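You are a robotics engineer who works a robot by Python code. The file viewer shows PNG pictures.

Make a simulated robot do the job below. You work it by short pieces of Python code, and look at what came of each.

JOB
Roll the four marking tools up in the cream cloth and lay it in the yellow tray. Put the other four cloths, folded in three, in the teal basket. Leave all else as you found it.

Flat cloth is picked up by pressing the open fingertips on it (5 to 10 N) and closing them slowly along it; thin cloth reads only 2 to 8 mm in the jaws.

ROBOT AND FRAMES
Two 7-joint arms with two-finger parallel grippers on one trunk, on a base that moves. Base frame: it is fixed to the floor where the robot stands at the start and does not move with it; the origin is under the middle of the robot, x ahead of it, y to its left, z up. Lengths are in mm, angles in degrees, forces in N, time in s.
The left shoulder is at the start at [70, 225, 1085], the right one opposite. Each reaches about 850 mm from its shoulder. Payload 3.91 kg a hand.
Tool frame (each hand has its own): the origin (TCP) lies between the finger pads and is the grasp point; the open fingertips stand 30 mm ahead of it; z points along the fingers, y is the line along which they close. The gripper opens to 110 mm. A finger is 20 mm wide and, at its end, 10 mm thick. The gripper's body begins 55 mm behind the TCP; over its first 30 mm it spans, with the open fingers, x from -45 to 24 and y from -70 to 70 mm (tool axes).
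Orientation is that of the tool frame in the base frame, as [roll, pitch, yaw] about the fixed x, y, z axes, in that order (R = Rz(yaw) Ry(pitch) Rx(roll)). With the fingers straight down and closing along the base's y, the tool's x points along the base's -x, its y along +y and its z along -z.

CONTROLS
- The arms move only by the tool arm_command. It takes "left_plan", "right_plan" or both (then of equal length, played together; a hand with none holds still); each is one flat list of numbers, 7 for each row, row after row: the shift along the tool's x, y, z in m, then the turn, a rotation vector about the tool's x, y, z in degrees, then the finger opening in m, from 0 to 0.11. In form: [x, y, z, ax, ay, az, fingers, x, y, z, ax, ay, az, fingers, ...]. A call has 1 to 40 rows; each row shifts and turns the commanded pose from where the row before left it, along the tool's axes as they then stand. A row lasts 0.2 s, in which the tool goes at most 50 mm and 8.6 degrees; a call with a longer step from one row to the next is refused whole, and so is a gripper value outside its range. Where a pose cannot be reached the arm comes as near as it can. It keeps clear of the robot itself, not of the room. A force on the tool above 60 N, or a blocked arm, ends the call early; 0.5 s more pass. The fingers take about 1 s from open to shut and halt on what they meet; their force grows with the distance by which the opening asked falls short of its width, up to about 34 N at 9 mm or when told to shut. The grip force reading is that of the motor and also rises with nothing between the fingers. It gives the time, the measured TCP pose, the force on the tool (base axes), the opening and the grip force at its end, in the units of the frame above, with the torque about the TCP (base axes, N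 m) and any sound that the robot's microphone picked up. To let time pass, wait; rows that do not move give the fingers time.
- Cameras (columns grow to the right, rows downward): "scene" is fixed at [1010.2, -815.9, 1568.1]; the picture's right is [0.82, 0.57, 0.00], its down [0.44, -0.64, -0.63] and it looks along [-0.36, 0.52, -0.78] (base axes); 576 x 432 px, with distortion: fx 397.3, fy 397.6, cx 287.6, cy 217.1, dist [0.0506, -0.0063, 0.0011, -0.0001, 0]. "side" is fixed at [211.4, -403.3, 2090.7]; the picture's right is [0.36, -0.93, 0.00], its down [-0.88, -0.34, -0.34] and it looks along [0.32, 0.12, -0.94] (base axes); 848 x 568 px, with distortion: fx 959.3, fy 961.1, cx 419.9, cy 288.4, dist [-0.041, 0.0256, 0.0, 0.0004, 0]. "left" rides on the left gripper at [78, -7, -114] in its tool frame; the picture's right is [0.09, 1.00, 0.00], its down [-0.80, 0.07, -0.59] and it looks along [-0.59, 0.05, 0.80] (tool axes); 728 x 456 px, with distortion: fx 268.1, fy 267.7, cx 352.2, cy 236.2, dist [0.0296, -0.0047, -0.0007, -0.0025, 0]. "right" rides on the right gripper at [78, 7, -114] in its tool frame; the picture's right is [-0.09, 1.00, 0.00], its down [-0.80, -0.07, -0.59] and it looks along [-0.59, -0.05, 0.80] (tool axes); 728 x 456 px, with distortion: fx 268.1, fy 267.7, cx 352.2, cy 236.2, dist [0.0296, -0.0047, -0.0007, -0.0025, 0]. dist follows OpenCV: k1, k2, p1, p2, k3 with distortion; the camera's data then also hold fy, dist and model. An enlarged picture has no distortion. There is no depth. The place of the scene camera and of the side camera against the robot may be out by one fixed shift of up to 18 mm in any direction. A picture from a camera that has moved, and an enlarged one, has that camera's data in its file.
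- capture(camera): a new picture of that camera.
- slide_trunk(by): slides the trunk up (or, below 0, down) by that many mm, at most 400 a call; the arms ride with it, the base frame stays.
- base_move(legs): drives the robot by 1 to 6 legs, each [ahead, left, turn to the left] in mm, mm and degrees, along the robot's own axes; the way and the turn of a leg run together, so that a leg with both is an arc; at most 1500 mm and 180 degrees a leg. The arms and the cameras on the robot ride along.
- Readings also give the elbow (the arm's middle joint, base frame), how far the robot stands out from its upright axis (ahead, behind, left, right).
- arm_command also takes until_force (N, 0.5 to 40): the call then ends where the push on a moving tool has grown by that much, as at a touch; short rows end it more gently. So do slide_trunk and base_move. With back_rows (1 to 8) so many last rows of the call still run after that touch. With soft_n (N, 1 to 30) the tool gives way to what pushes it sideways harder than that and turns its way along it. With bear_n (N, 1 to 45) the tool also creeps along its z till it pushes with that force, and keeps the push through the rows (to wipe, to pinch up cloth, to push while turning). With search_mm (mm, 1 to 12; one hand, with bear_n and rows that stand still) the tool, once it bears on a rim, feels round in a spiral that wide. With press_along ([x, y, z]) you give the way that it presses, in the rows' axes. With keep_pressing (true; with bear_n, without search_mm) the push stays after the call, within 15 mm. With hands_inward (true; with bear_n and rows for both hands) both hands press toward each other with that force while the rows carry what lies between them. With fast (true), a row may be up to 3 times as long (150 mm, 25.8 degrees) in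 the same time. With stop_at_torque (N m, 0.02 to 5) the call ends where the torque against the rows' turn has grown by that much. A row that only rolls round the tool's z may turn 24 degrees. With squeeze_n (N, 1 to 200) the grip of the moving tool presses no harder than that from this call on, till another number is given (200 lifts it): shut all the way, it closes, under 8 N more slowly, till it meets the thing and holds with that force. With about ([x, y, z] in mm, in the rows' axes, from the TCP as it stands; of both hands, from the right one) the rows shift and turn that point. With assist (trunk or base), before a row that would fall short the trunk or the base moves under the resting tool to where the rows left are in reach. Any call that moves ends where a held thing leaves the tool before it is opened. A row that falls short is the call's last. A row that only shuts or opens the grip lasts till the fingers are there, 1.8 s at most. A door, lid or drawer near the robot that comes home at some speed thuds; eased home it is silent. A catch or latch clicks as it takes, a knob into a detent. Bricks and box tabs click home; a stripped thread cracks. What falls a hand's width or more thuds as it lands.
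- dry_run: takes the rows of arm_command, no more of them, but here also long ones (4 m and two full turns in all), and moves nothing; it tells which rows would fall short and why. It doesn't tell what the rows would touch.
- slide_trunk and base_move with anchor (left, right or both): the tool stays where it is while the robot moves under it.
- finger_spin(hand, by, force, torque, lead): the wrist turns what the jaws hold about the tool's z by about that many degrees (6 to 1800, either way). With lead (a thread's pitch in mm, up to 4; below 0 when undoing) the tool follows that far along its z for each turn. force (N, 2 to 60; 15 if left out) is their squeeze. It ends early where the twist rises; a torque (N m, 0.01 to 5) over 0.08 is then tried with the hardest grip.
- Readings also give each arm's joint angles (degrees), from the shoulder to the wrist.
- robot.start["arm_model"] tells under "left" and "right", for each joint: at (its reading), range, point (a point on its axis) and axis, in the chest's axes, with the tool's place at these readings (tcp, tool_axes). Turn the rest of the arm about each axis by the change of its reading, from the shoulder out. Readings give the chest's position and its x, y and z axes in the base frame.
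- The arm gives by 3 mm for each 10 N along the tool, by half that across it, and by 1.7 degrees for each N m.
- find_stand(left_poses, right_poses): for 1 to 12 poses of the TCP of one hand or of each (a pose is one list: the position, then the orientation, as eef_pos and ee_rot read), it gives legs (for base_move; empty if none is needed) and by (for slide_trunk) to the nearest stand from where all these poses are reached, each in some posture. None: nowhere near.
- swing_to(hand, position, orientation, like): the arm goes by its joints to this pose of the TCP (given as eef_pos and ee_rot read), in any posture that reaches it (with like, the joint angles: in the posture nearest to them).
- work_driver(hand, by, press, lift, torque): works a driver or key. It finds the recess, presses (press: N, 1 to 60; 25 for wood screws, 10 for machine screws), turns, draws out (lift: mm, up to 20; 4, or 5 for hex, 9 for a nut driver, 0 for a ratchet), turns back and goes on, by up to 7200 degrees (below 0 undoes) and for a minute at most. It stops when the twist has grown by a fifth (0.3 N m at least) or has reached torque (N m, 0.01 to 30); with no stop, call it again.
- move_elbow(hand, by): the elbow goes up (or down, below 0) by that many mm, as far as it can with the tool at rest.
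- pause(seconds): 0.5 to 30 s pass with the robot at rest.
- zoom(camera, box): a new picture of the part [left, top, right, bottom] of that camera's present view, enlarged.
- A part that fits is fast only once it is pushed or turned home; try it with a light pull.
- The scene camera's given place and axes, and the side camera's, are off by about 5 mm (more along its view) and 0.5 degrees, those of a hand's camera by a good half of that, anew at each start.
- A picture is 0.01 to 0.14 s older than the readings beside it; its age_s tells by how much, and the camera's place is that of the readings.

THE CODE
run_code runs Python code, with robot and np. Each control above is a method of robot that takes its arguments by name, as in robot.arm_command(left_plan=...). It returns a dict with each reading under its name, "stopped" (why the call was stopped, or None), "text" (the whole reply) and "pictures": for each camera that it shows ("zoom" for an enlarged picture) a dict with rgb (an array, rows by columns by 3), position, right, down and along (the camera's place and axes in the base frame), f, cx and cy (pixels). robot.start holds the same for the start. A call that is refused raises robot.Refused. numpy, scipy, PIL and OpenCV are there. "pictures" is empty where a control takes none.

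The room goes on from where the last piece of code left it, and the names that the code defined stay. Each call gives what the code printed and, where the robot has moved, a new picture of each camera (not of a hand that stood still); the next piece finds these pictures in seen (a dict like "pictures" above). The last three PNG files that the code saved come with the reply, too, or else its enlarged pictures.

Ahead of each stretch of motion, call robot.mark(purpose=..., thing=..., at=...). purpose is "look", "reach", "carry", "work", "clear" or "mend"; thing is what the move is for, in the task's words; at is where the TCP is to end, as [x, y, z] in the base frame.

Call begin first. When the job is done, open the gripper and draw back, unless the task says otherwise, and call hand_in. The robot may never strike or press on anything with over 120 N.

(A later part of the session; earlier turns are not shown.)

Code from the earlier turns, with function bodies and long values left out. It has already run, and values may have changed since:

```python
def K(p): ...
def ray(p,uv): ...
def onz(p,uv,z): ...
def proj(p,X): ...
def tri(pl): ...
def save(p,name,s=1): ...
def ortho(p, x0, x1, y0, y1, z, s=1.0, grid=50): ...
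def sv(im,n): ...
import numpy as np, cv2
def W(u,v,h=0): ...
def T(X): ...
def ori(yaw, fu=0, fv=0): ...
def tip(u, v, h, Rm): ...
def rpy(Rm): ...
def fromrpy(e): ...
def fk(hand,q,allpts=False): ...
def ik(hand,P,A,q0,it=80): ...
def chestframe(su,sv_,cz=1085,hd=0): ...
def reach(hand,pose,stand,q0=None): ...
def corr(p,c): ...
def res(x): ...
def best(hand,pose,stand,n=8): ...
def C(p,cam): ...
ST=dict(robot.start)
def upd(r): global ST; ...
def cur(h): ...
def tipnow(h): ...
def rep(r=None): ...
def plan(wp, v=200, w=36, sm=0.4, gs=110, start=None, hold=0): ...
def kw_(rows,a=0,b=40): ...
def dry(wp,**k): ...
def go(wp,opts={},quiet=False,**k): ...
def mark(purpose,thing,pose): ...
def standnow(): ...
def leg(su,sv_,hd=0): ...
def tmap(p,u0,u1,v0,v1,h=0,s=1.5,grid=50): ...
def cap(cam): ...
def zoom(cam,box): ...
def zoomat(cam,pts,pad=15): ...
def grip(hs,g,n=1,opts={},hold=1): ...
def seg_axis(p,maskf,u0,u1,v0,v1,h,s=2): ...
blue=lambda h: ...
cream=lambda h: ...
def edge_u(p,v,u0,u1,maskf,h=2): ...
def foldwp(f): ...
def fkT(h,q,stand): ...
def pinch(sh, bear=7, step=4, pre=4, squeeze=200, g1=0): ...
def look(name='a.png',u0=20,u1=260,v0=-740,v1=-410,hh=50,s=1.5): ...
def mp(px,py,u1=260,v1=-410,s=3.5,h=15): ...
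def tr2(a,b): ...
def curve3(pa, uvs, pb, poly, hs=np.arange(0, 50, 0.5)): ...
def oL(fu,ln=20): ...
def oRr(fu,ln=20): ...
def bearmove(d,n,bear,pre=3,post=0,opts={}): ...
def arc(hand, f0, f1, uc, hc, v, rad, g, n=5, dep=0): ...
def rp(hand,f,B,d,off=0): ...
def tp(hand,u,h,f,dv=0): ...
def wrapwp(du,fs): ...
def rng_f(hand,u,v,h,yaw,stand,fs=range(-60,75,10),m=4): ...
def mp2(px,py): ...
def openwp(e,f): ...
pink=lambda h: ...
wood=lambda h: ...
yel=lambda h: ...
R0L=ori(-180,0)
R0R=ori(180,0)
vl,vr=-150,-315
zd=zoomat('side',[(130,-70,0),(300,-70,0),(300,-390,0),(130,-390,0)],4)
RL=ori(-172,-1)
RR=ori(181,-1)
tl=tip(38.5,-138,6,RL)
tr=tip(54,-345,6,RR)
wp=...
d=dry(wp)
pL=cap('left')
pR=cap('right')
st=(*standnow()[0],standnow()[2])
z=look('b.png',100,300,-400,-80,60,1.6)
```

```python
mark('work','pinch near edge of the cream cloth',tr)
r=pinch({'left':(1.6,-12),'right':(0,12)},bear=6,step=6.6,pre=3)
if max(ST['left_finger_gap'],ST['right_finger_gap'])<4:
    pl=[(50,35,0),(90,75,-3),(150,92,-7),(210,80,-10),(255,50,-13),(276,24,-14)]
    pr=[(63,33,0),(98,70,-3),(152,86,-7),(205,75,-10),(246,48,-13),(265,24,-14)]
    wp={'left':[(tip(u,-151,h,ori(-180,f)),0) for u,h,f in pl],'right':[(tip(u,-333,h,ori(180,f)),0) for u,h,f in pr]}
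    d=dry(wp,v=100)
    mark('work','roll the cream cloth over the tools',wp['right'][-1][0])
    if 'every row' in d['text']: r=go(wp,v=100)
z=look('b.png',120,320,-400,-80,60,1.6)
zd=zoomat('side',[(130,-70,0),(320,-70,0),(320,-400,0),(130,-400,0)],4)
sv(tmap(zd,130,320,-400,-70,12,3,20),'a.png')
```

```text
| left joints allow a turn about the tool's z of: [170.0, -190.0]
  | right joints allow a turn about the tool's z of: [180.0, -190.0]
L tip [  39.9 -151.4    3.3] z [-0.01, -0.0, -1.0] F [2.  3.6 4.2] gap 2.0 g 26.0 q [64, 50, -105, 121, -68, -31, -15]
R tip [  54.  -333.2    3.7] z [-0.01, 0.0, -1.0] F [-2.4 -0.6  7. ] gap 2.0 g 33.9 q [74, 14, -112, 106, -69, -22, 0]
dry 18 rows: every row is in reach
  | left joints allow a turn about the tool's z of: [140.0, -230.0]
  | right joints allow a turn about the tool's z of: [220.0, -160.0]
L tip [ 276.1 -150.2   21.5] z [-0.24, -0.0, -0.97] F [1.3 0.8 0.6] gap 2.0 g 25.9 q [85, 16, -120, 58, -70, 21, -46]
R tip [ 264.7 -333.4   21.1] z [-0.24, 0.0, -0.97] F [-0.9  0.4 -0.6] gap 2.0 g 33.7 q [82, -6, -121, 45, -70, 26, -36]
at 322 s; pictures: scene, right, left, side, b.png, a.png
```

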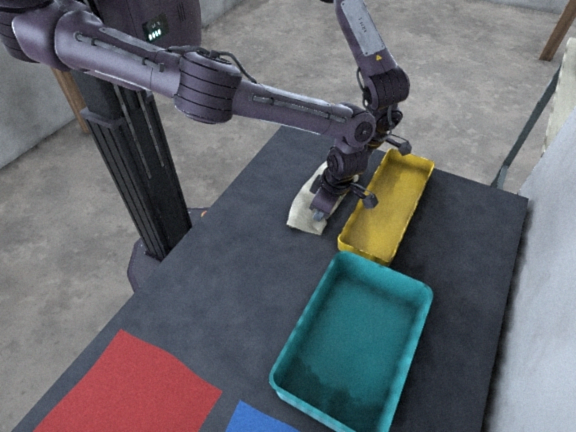

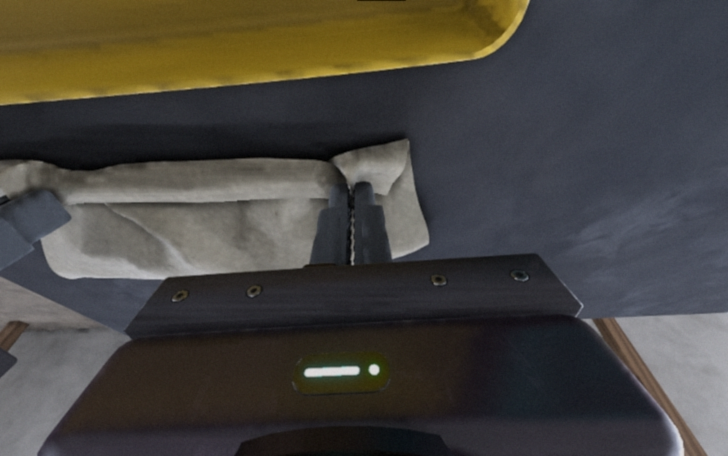

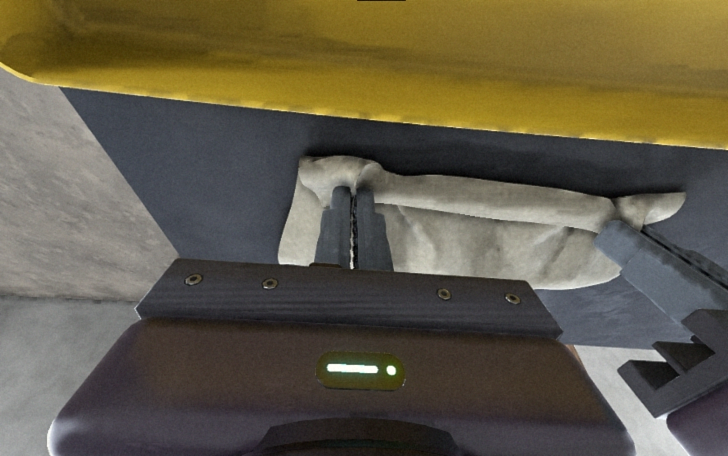

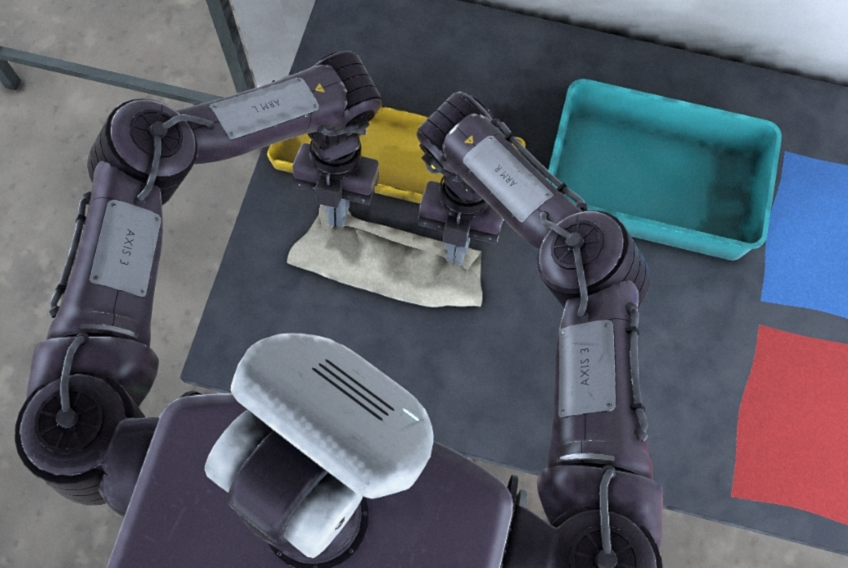

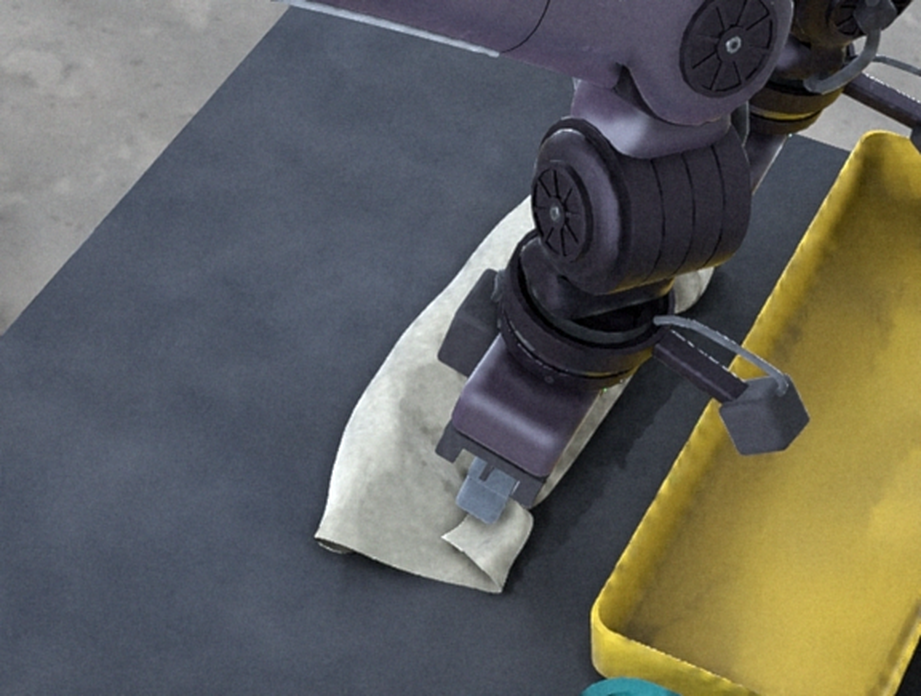

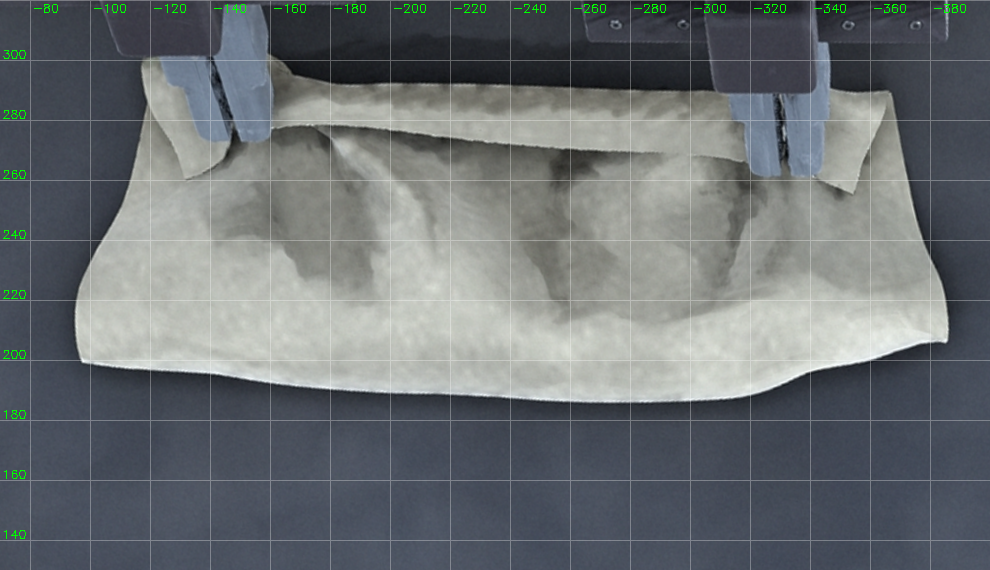

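```python
RL=ori(-180,-10);RR=ori(180,-10)
wp={'left':[(tip(276,-146,22,ori(-180,-14)),20),(tip(262,-140,34,RL),20),(tip(243,-135,28,RL),20),(tip(244,-135,12,RL),20,60),(tip(265,-135,8.5,RL),20,60),(tip(308,-135,8,ori(-180,-4)),20,70),(tip(306,-125,55,R0L),40)],
    'right':[(tip(265,-337,22,ori(180,-14)),20),(tip(255,-341,34,RR),20),(tip(240,-345,28,RR),20),(tip(241,-345,12,RR),20,60),(tip(262,-345,8.5,RR),20,60),(tip(303,-345,8,ori(180,-4)),20,70),(tip(302,-355,55,R0R),40)]}
d=dry(wp,gs=70)
mark('work','smooth the tail of the cream cloth',wp['right'][-2][0])
if 'every row' in d['text']: r=go(wp,gs=70,v=120)
z=look('b.png',150,340,-400,-80,60,1.6)
zd=zoomat('side',[(150,-70,0),(340,-70,0),(340,-400,0),(150,-400,0)],4)
sv(tmap(zd,150,340,-400,-70,8,3,20),'a.png')
```

```text
dry 12 rows: every row is in reach
  | left joints allow a turn about the tool's z of: [140.0, -230.0]
  | right joints allow a turn about the tool's z of: [210.0, -160.0]
L tip [ 305.9 -125.2   54.7] z [-0.01, 0.01, -1.0] F [ 0.8  2.8 -1.8] gap 40.0 g 0.0 q [90, 28, -117, 75, -64, 7, -42]
R tip [ 302.  -355.9   54.1] z [-0.01, -0.0, -1.0] F [ 0.   1.1 -1. ] gap 40.0 g 0.2 q [88, 6, -116, 64, -65, 9, -29]
at 326 s; pictures: scene, right, left, side, b.png, a.png
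```

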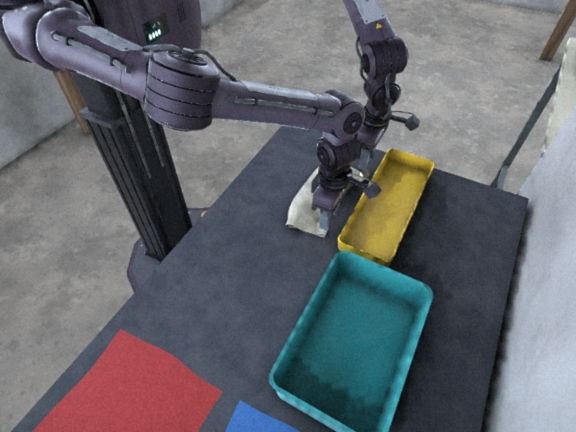

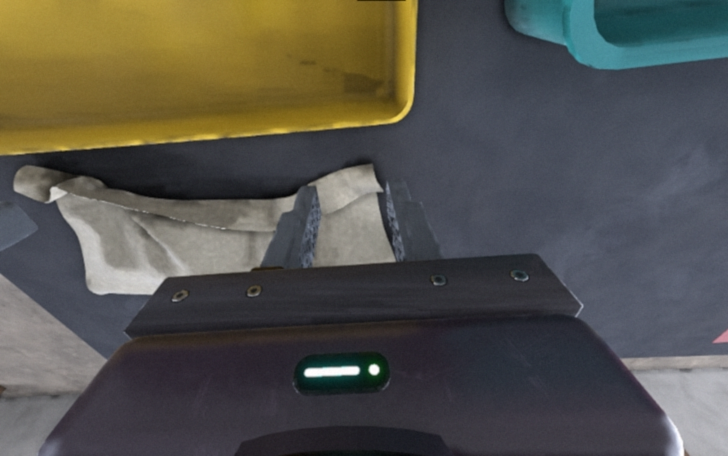

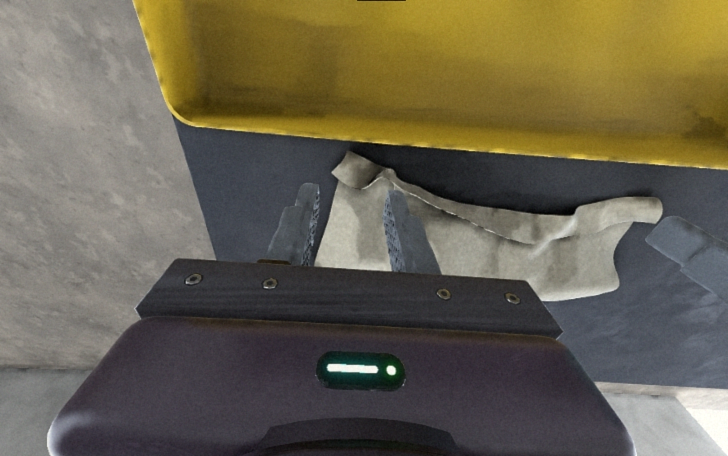

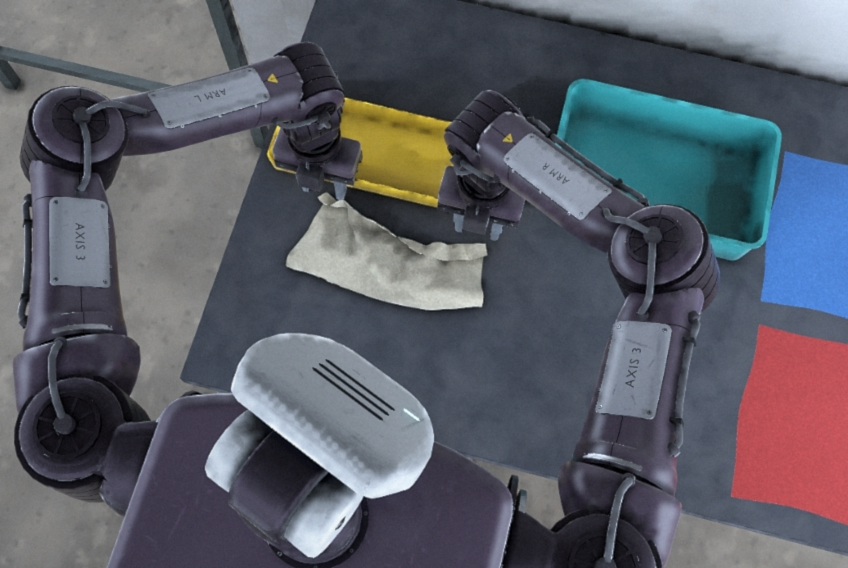

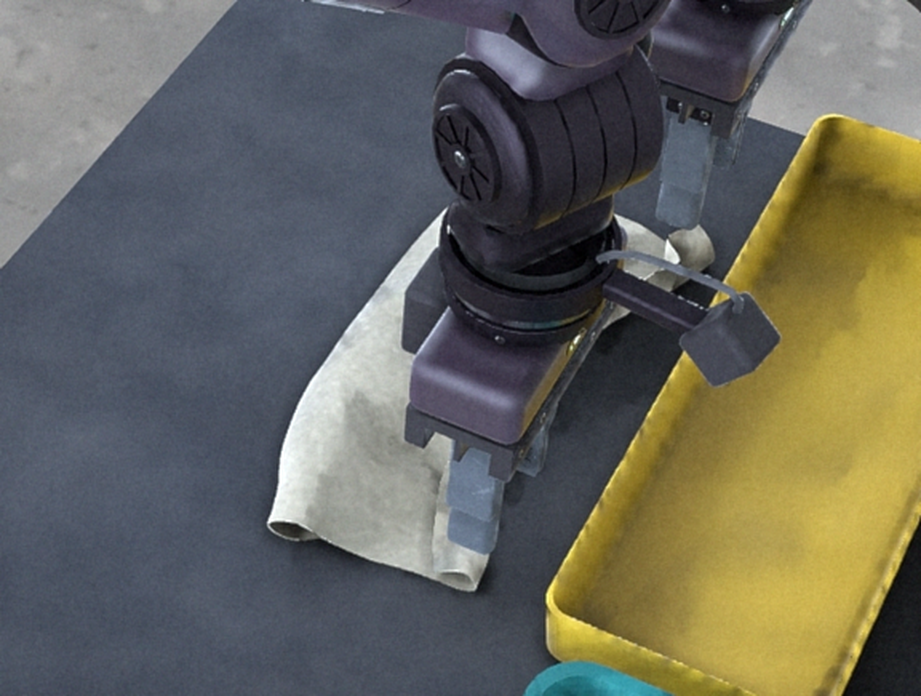

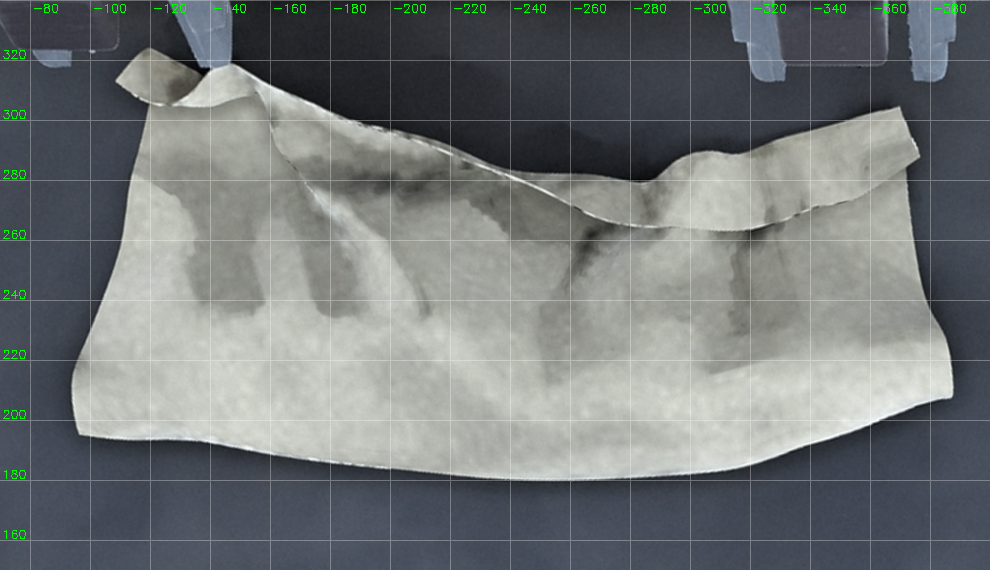

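```python
st=(*standnow()[0],standnow()[2]);print(st)
for yl,yr in ((-90,90),(90,-90)):
    for cz in (1265,1200):
        s2=(st[0],st[1],cz)
        for u,h,f,vl,vr in ((208,4,0,-122,-345),(300,80,5,-100,-323),(425,14,10,-89,-312),(425,14,20,-89,-312)):
            a=best('left',tip(u,vl,h,ori(yl,f)),s2);b=best('right',tip(u,vr,h,ori(yr,f)),s2)
            print(yl,cz,u,f,None if a is None else round(a[0]),None if b is None else round(b[0]),end=' | ')
        print()
for yl,yr in ((-90,90),(90,-90)):
    wp={'left':[(tip(207,-122,50,ori(yl,0)),56),(tip(217,-122,4,ori(yl,0)),56),(tip(290,-100,78,ori(yl,5)),56),(tip(370,-89,72,ori(yl,14)),56),(tip(425,-89,14,ori(yl,20)),56)],
        'right':[(tip(207,-345,50,ori(yr,0)),56),(tip(217,-345,4,ori(yr,0)),56),(tip(290,-323,78,ori(yr,5)),56),(tip(370,-312,72,ori(yr,14)),56),(tip(425,-312,14,ori(yr,20)),56)]}
    dry(wp)
zd=zoomat('side',[(320,0,0),(490,0,0),(490,-420,0),(320,-420,0)],4)
zs=zoomat('scene',[(320,0,0),(490,0,0),(490,-420,0),(320,-420,0),(320,0,50)],4)
sv(np.vstack([tmap(zd,310,500,-420,0,42,2.2,20),tmap(zs,310,500,-420,0,42,2.2,20)]),'a.png')
```

```text
(np.float64(-242.2204510346468), np.float64(-322.18668982528163), 1263.6)
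-90 1265 208 0 21 23 | -90 1265 300 5 21 22 | -90 1265 425 10 32 4 | -90 1265 425 20 35 16 | 
-90 1200 208 0 22 25 | -90 1200 300 5 22 23 | -90 1200 425 10 20 11 | -90 1200 425 20 26 19 | 
90 1265 208 0 15 16 | 90 1265 300 5 11 14 | 90 1265 425 10 22 4 | 90 1265 425 20 25 16 | 
90 1200 208 0 4 4 | 90 1200 300 5 1 4 | 90 1200 425 10 20 10 | 90 1200 425 20 18 12 | 
dry 23 rows: every row is in reach
dry 23 rows: every row is in reach
at 326 s; pictures: scene, side, a.png
```

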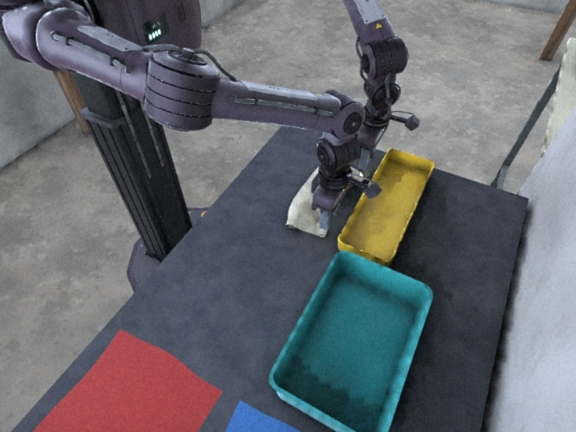

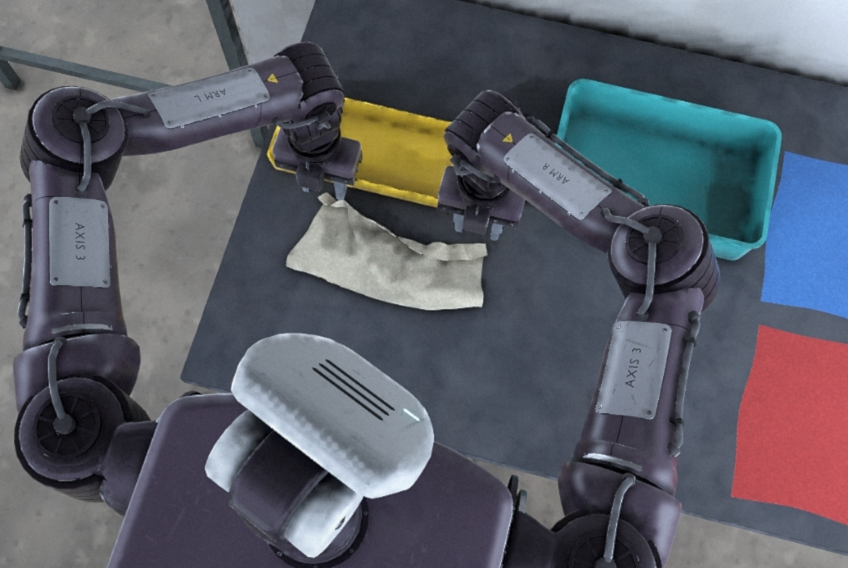

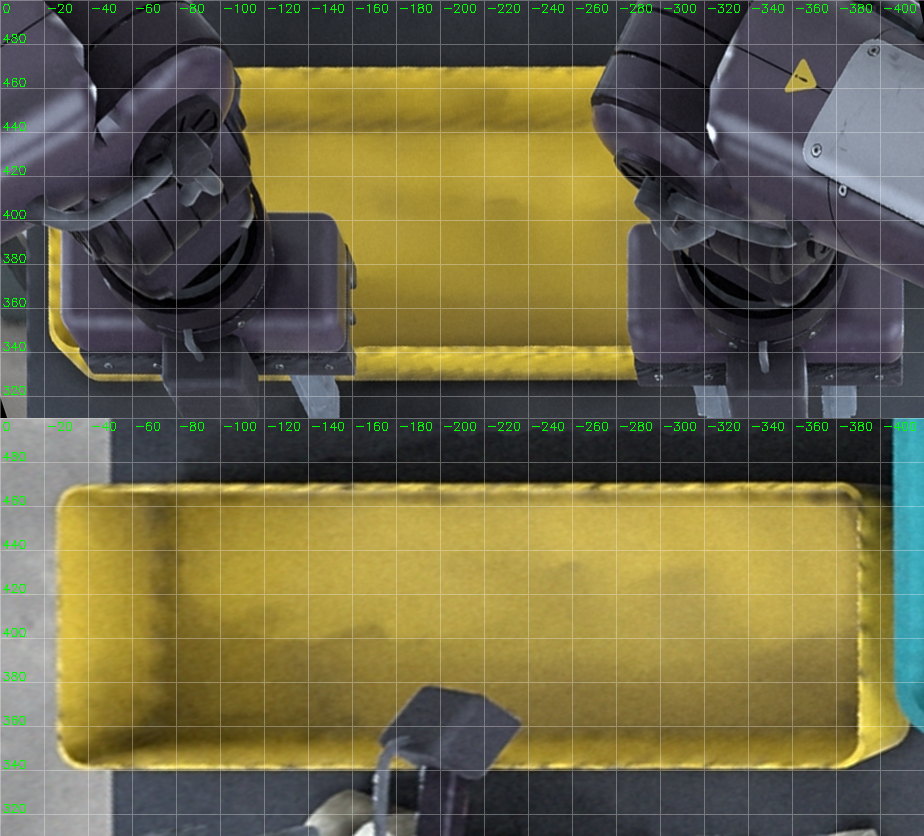

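```python
EL=ori(90,0);ER=ori(-90,0)
tl=tip(209,-122,42,EL);tr=tip(209,-345,42,ER)
mark('reach','ends of the rolled cream cloth',tr)
r=go({'left':[(tip(235,-122,58,ori(110)),58),(tl,58)],'right':[(tip(235,-347,58,ori(-110)),58),(tr,58)]},w=42)
pL=cap('left');pR=cap('right')
save(zoom('left',[150,40,560,290]),'a.png',1.3);save(zoom('right',[150,40,560,290]),'b.png',1.3)
z=look('c.png',160,330,-400,-80,60,1.6)
```

```text
| left joints allow a turn about the tool's z of: [60.0, -300.0]
  | right joints allow a turn about the tool's z of: [290.0, -80.0]
L tip [ 208.6 -121.3   42.2] z [0.0, -0.0, -1.0] F [2.  0.9 0.2] gap 57.1 g 0.0 q [94, 38, -125, 100, -57, -2, -120]
R tip [ 209.7 -344.2   42.5] z [0.0, 0.0, -1.0] F [ 0.   0.4 -1.1] gap 56.3 g 0.0 q [97, 6, -129, 89, -52, 7, -97]
at 329 s; pictures: scene, right, left, side, a.png, b.png, c.png
```

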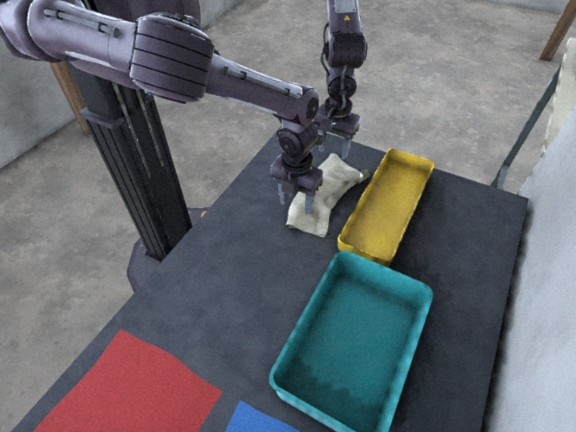

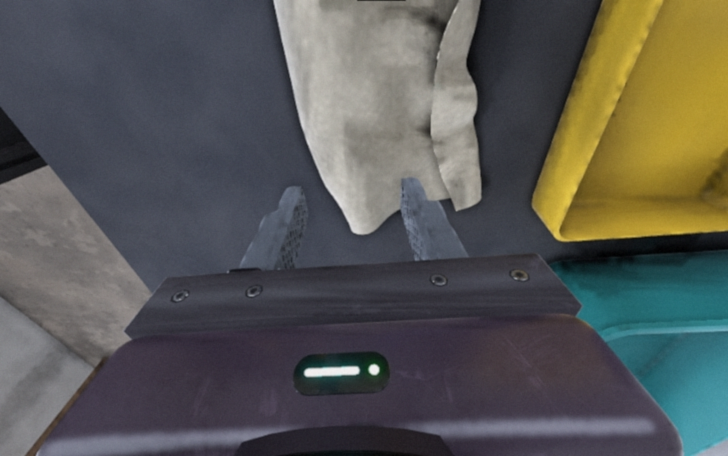

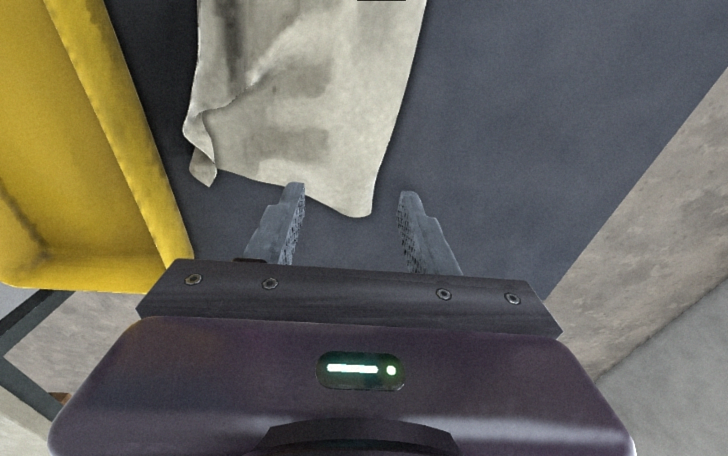

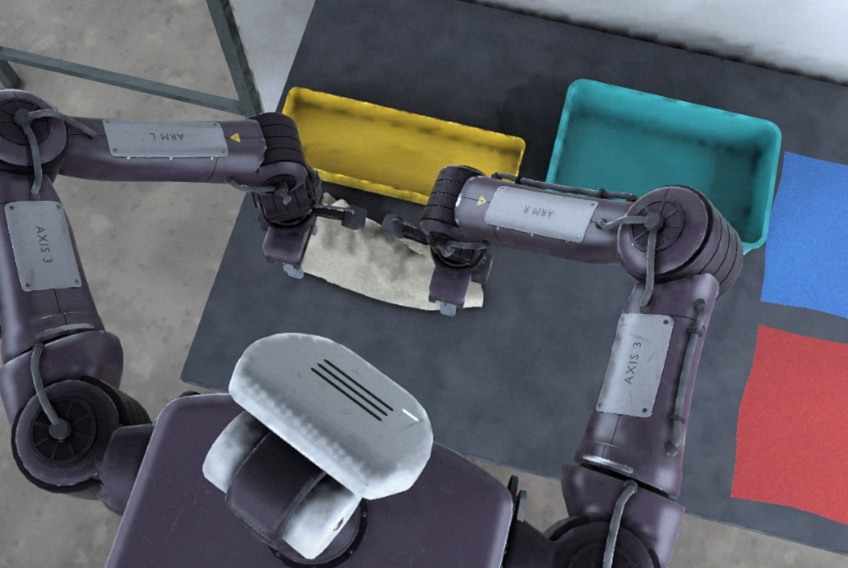

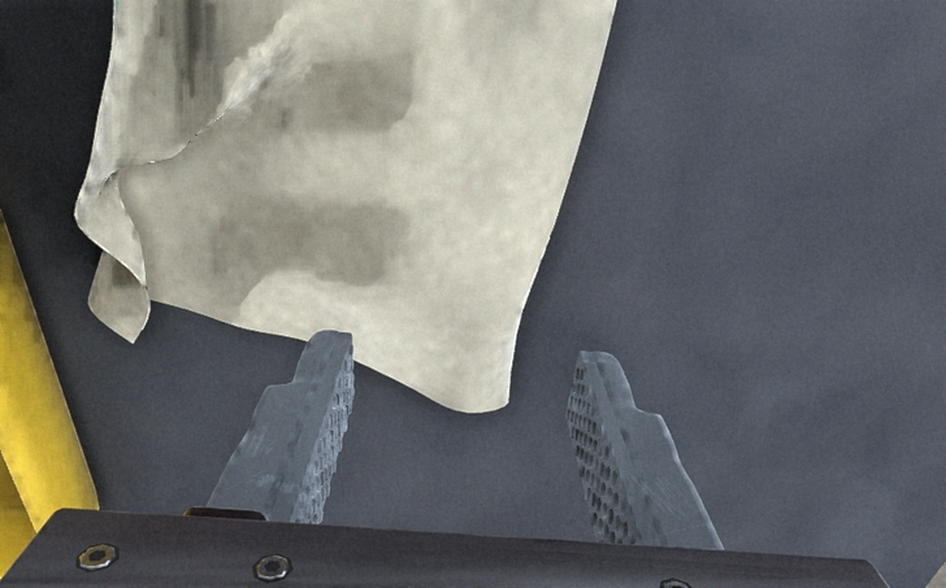

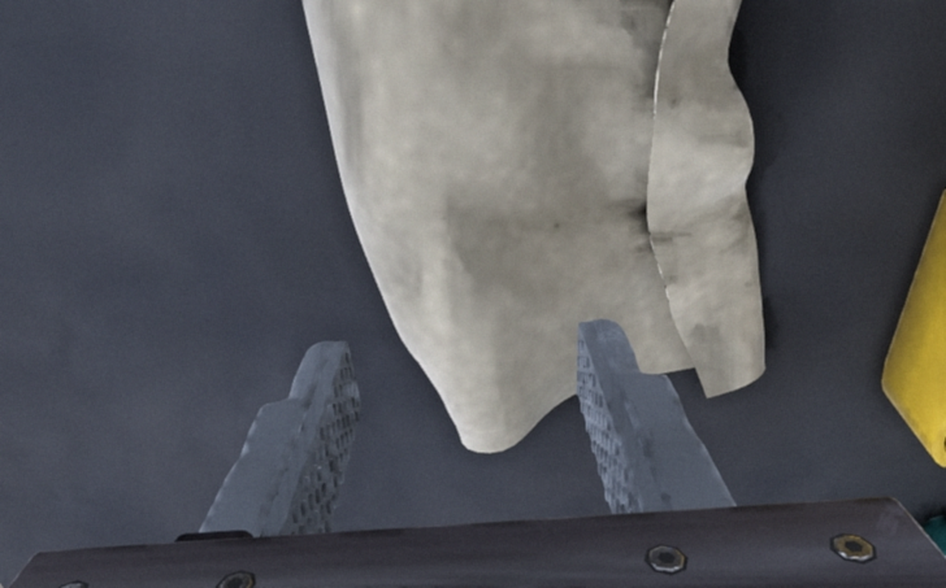

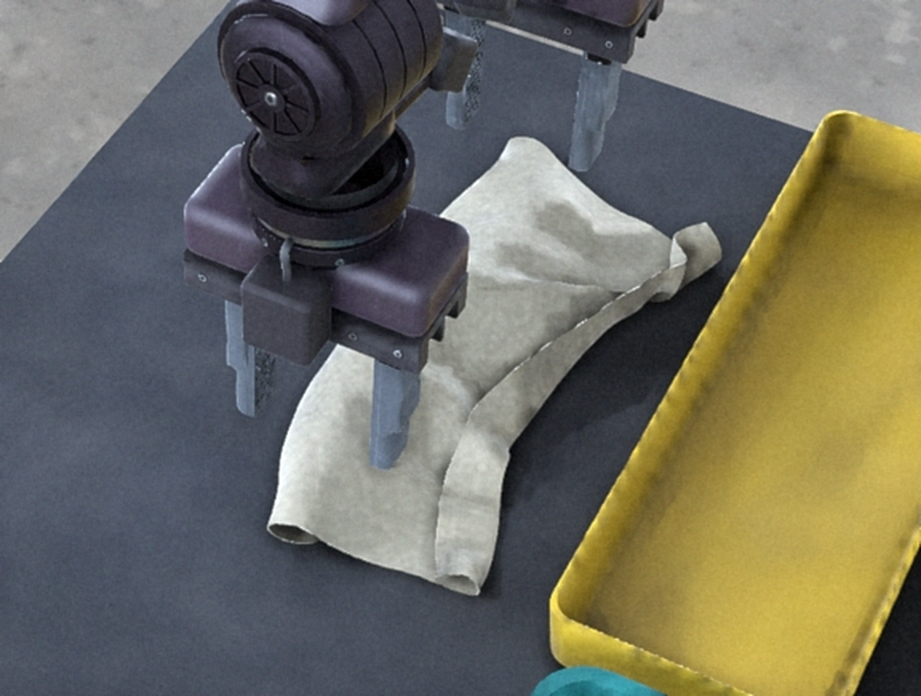

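```python
tl=tip(209,-123,6.5,EL);tr=tip(209,-345,6.5,ER)
mark('reach','ends of the rolled cream cloth',tr)
r=go({'left':[(tl,58,70)],'right':[(tr,58,70)]})
if abs(ST['left_wrist_force'][2])<8 and abs(ST['right_wrist_force'][2])<8:
    r=pinch({'left':(6,0),'right':(6,0)},bear=5,step=7,pre=3)
save(zoom('left',[150,20,560,290]),'a.png',1.3);save(zoom('right',[150,20,560,290]),'b.png',1.3)
z=look('c.png',160,330,-400,-80,60,1.6)
```

```text
| left joints allow a turn about the tool's z of: [60.0, -310.0]
  | right joints allow a turn about the tool's z of: [290.0, -80.0]
L tip [ 209.3 -123.3    6.4] z [0.0, -0.0, -1.0] F [ 1.2  2.1 -1.2] gap 57.1 g 0.0 q [87, 37, -123, 95, -56, -5, -123]
R tip [ 208.9 -345.2    6.3] z [0.0, 0.0, -1.0] F [0.5 0.9 0.1] gap 56.3 g 0.1 q [90, 6, -128, 85, -52, 4, -100]
  | left joints allow a turn about the tool's z of: [60.0, -310.0]
  | right joints allow a turn about the tool's z of: [300.0, -80.0]
L tip [ 215.1 -124.1    4.1] z [0.0, -0.0, -1.0] F [0.7 2.1 3.5] gap 2.9 g 25.3 q [87, 36, -123, 93, -55, -4, -124]
R tip [ 214.7 -344.9    3.8] z [0.01, -0.01, -1.0] F [-0.6 -0.5  5.9] gap 4.6 g 22.0 q [90, 5, -128, 83, -52, 4, -101]
at 341 s; pictures: scene, right, left, side, a.png, b.png, c.png
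```

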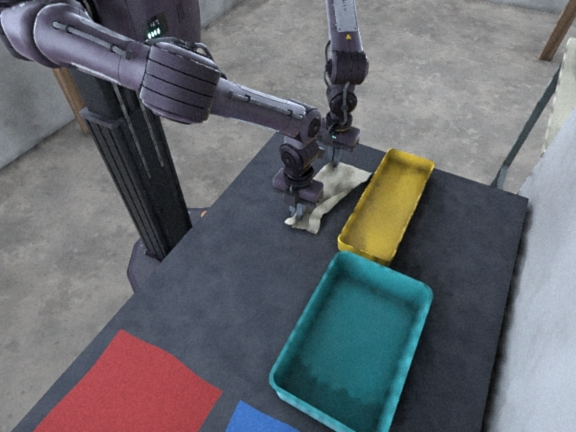

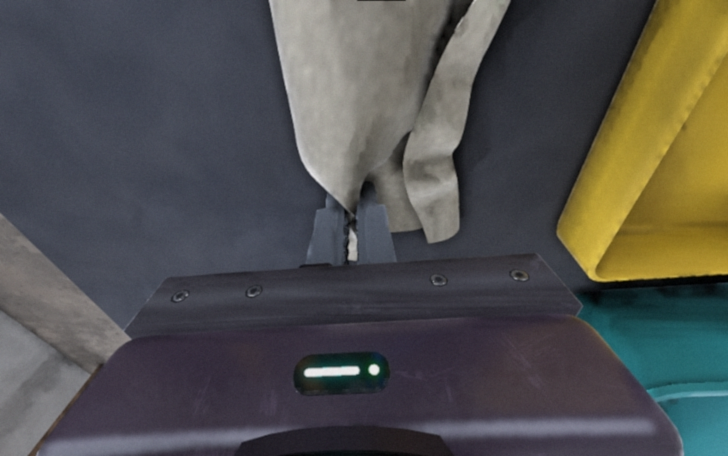

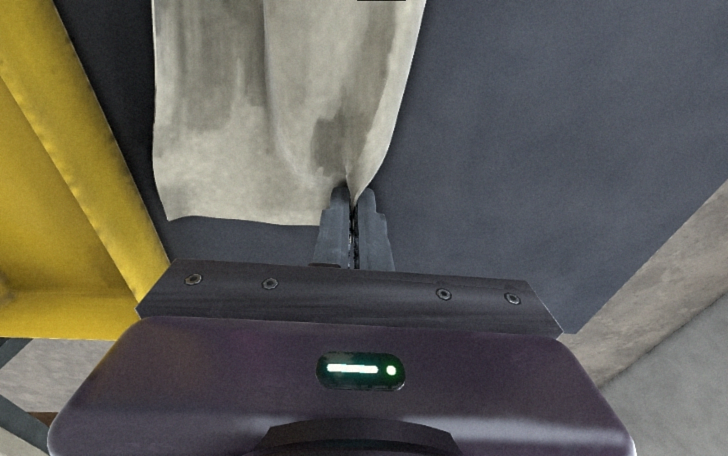

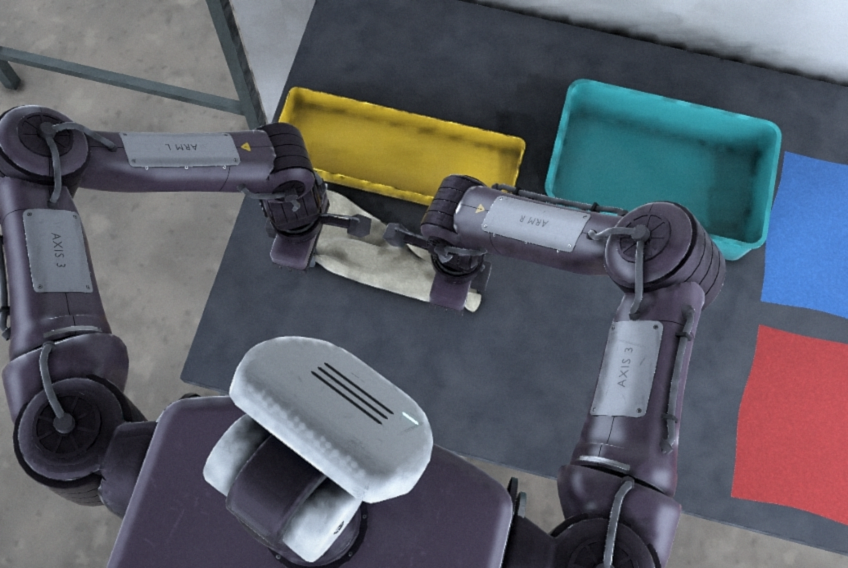

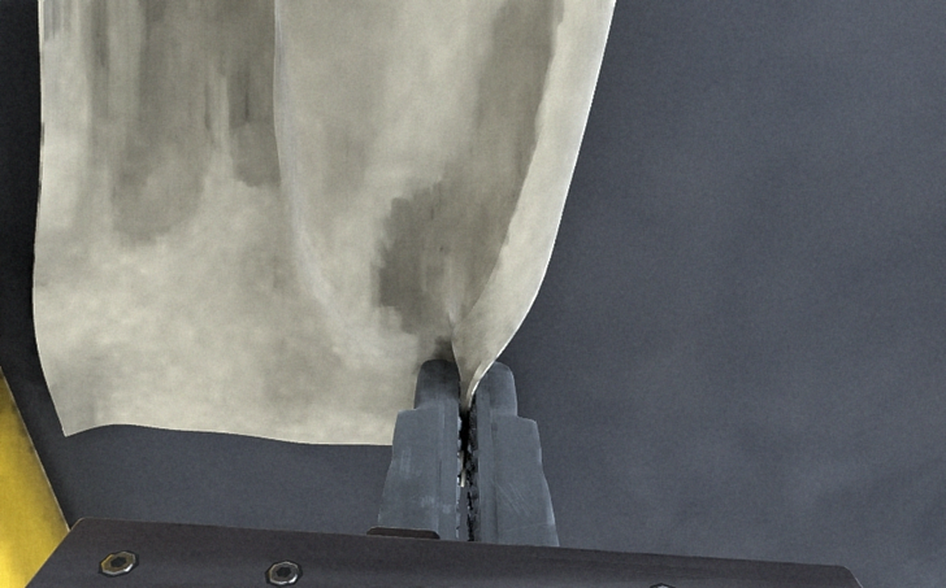

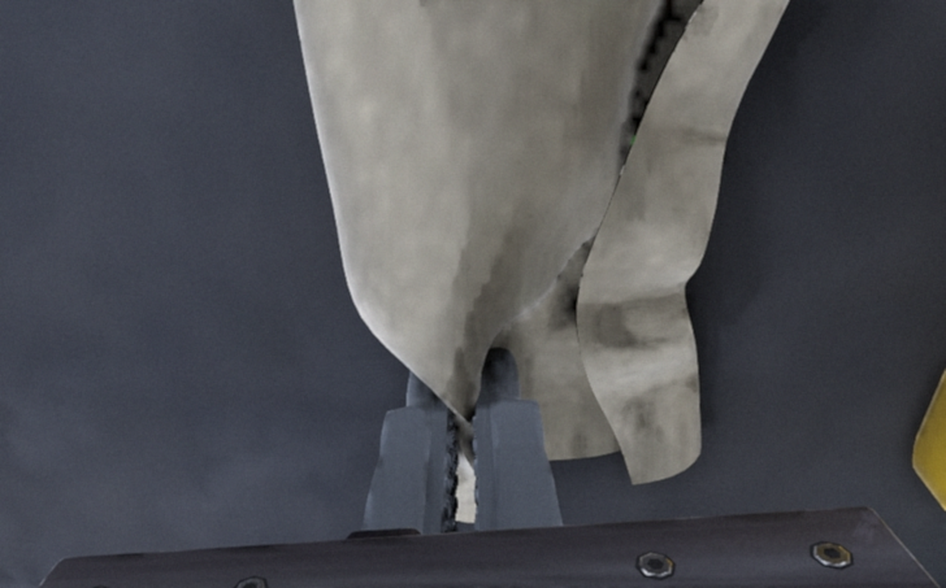

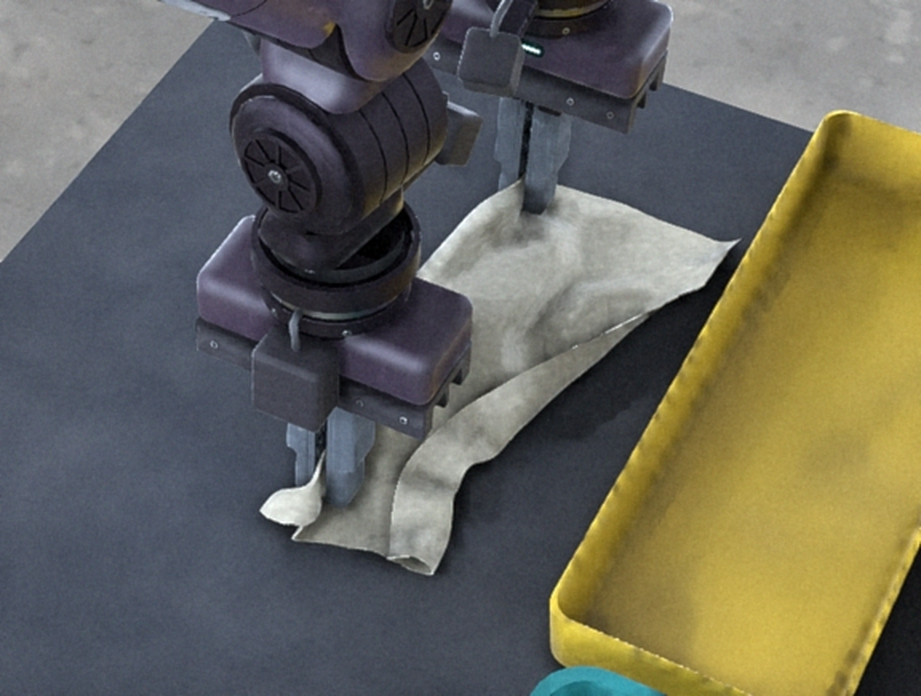

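```python
tl=tip(228,-119,52,ori(90,2));tr=tip(228,-340,52,ori(-90,2))
mark('carry','roll into the yellow tray',tip(425,-312,14,ori(-90,20)))
r=go({'left':[(tip(215,-124,20,EL),0,35),(tl,0,50)],'right':[(tip(215,-345,20,ER),0,35),(tr,0,50)]})
save(zoom('left',[150,0,560,290]),'a.png',1.2);save(zoom('right',[150,0,560,290]),'b.png',1.2)
z=look('c.png',160,330,-400,-80,90,1.6)
```

```text
| left joints allow a turn about the tool's z of: [60.0, -300.0]
  | right joints allow a turn about the tool's z of: [290.0, -80.0]
L tip [ 228.1 -118.9   50.2] z [0.03, 0.0, -1.0] F [ 2.2 -0.9 -0.4] gap 2.6 g 25.3 q [92, 39, -121, 98, -60, -4, -123]
R tip [ 228.9 -340.2   49.5] z [0.03, 0.01, -1.0] F [-1.   1.7 -1.1] gap 3.2 g 33.7 q [96, 7, -126, 87, -55, 6, -100]
at 343 s; pictures: scene, right, left, side, a.png, b.png, c.png
```

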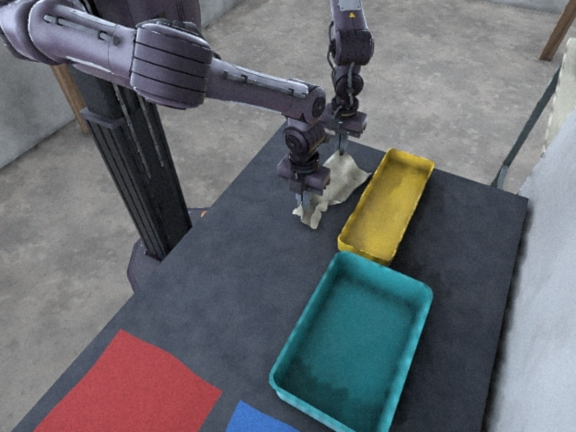

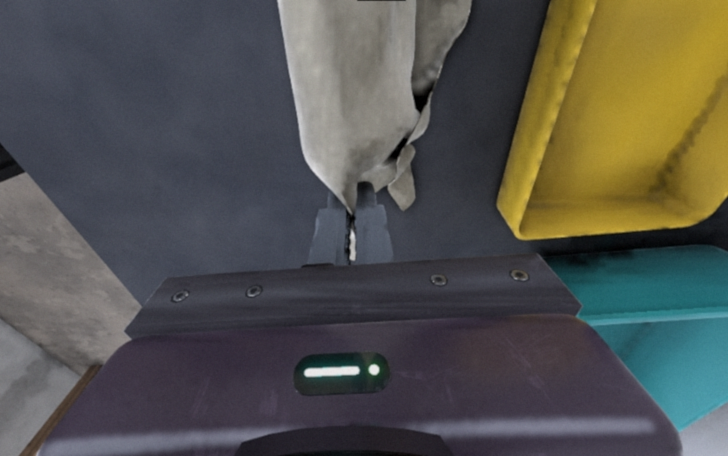

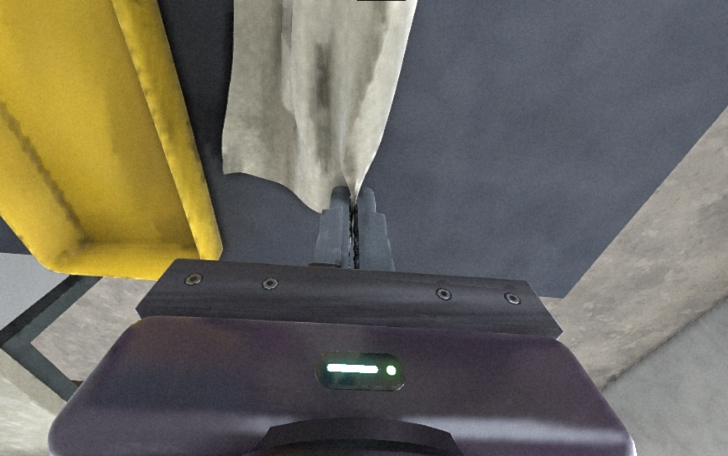

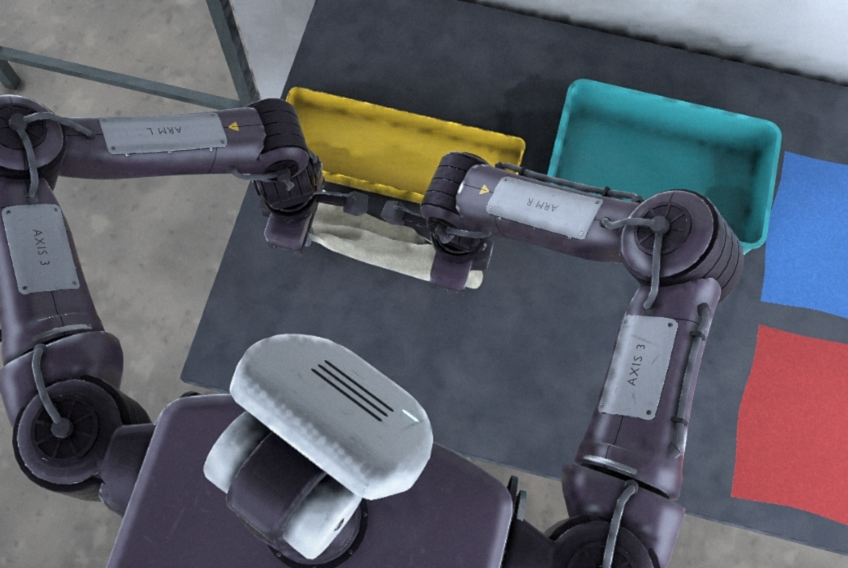

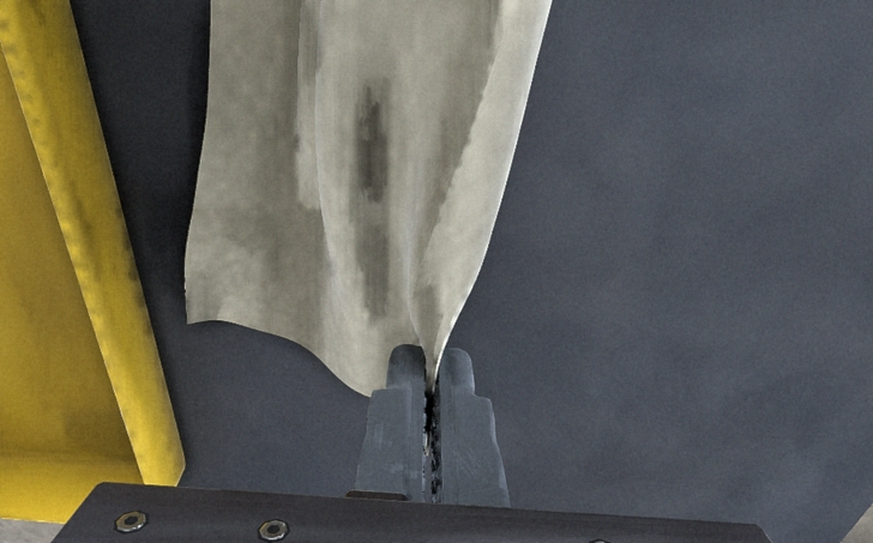

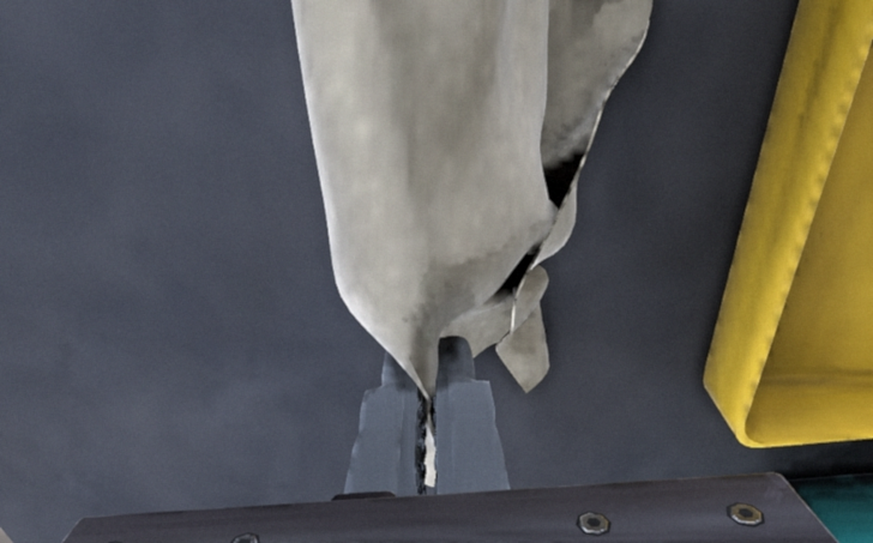

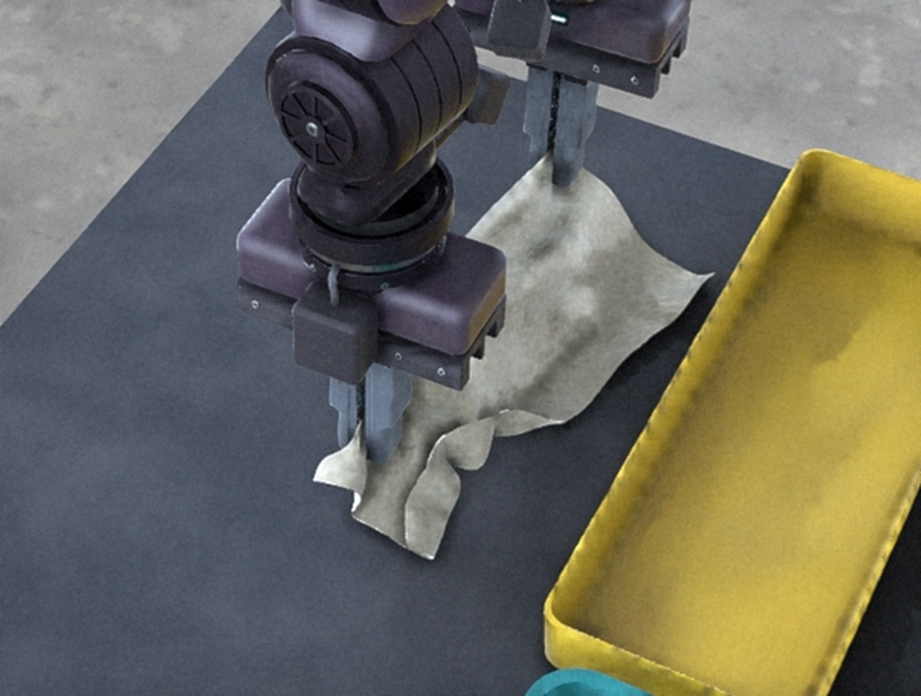

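```python
pth=[(262,-104,76,4),(320,-93,78,10),(375,-90,68,15),(405,-90,42,17),(424,-90,20,18)]
wp={'left':[(tip(u,v,h,ori(90,f)),0) for u,v,h,f in pth],'right':[(tip(u,v-221,h,ori(-90,f)),0) for u,v,h,f in pth]}
d=dry(wp,v=70)
if 'every row' in d['text']: r=go(wp,v=70)
save(zoom('left',[100,0,600,290]),'a.png',1.2);save(zoom('right',[100,0,600,290]),'b.png',1.2)
z=look('c.png',300,490,-400,-20,90,1.6)
```

```text
dry 18 rows: every row is in reach
  | left joints allow a turn about the tool's z of: [50.0, -360.0]
  | right joints allow a turn about the tool's z of: [360.0, -60.0]
L tip [424.6 -89.8  20.4] z [0.31, 0.0, -0.95] F [ 0.8  2.6 -0.6] gap 2.6 g 25.3 q [84, 25, -121, 58, -44, 1, -140]
R tip [ 423.7 -311.5   21. ] z [0.31, 0.0, -0.95] F [1.6 1.5 0.6] gap 3.2 g 33.7 q [79, -12, -126, 31, -50, 7, -125]
at 348 s; pictures: scene, right, left, side, a.png, b.png, c.png
```

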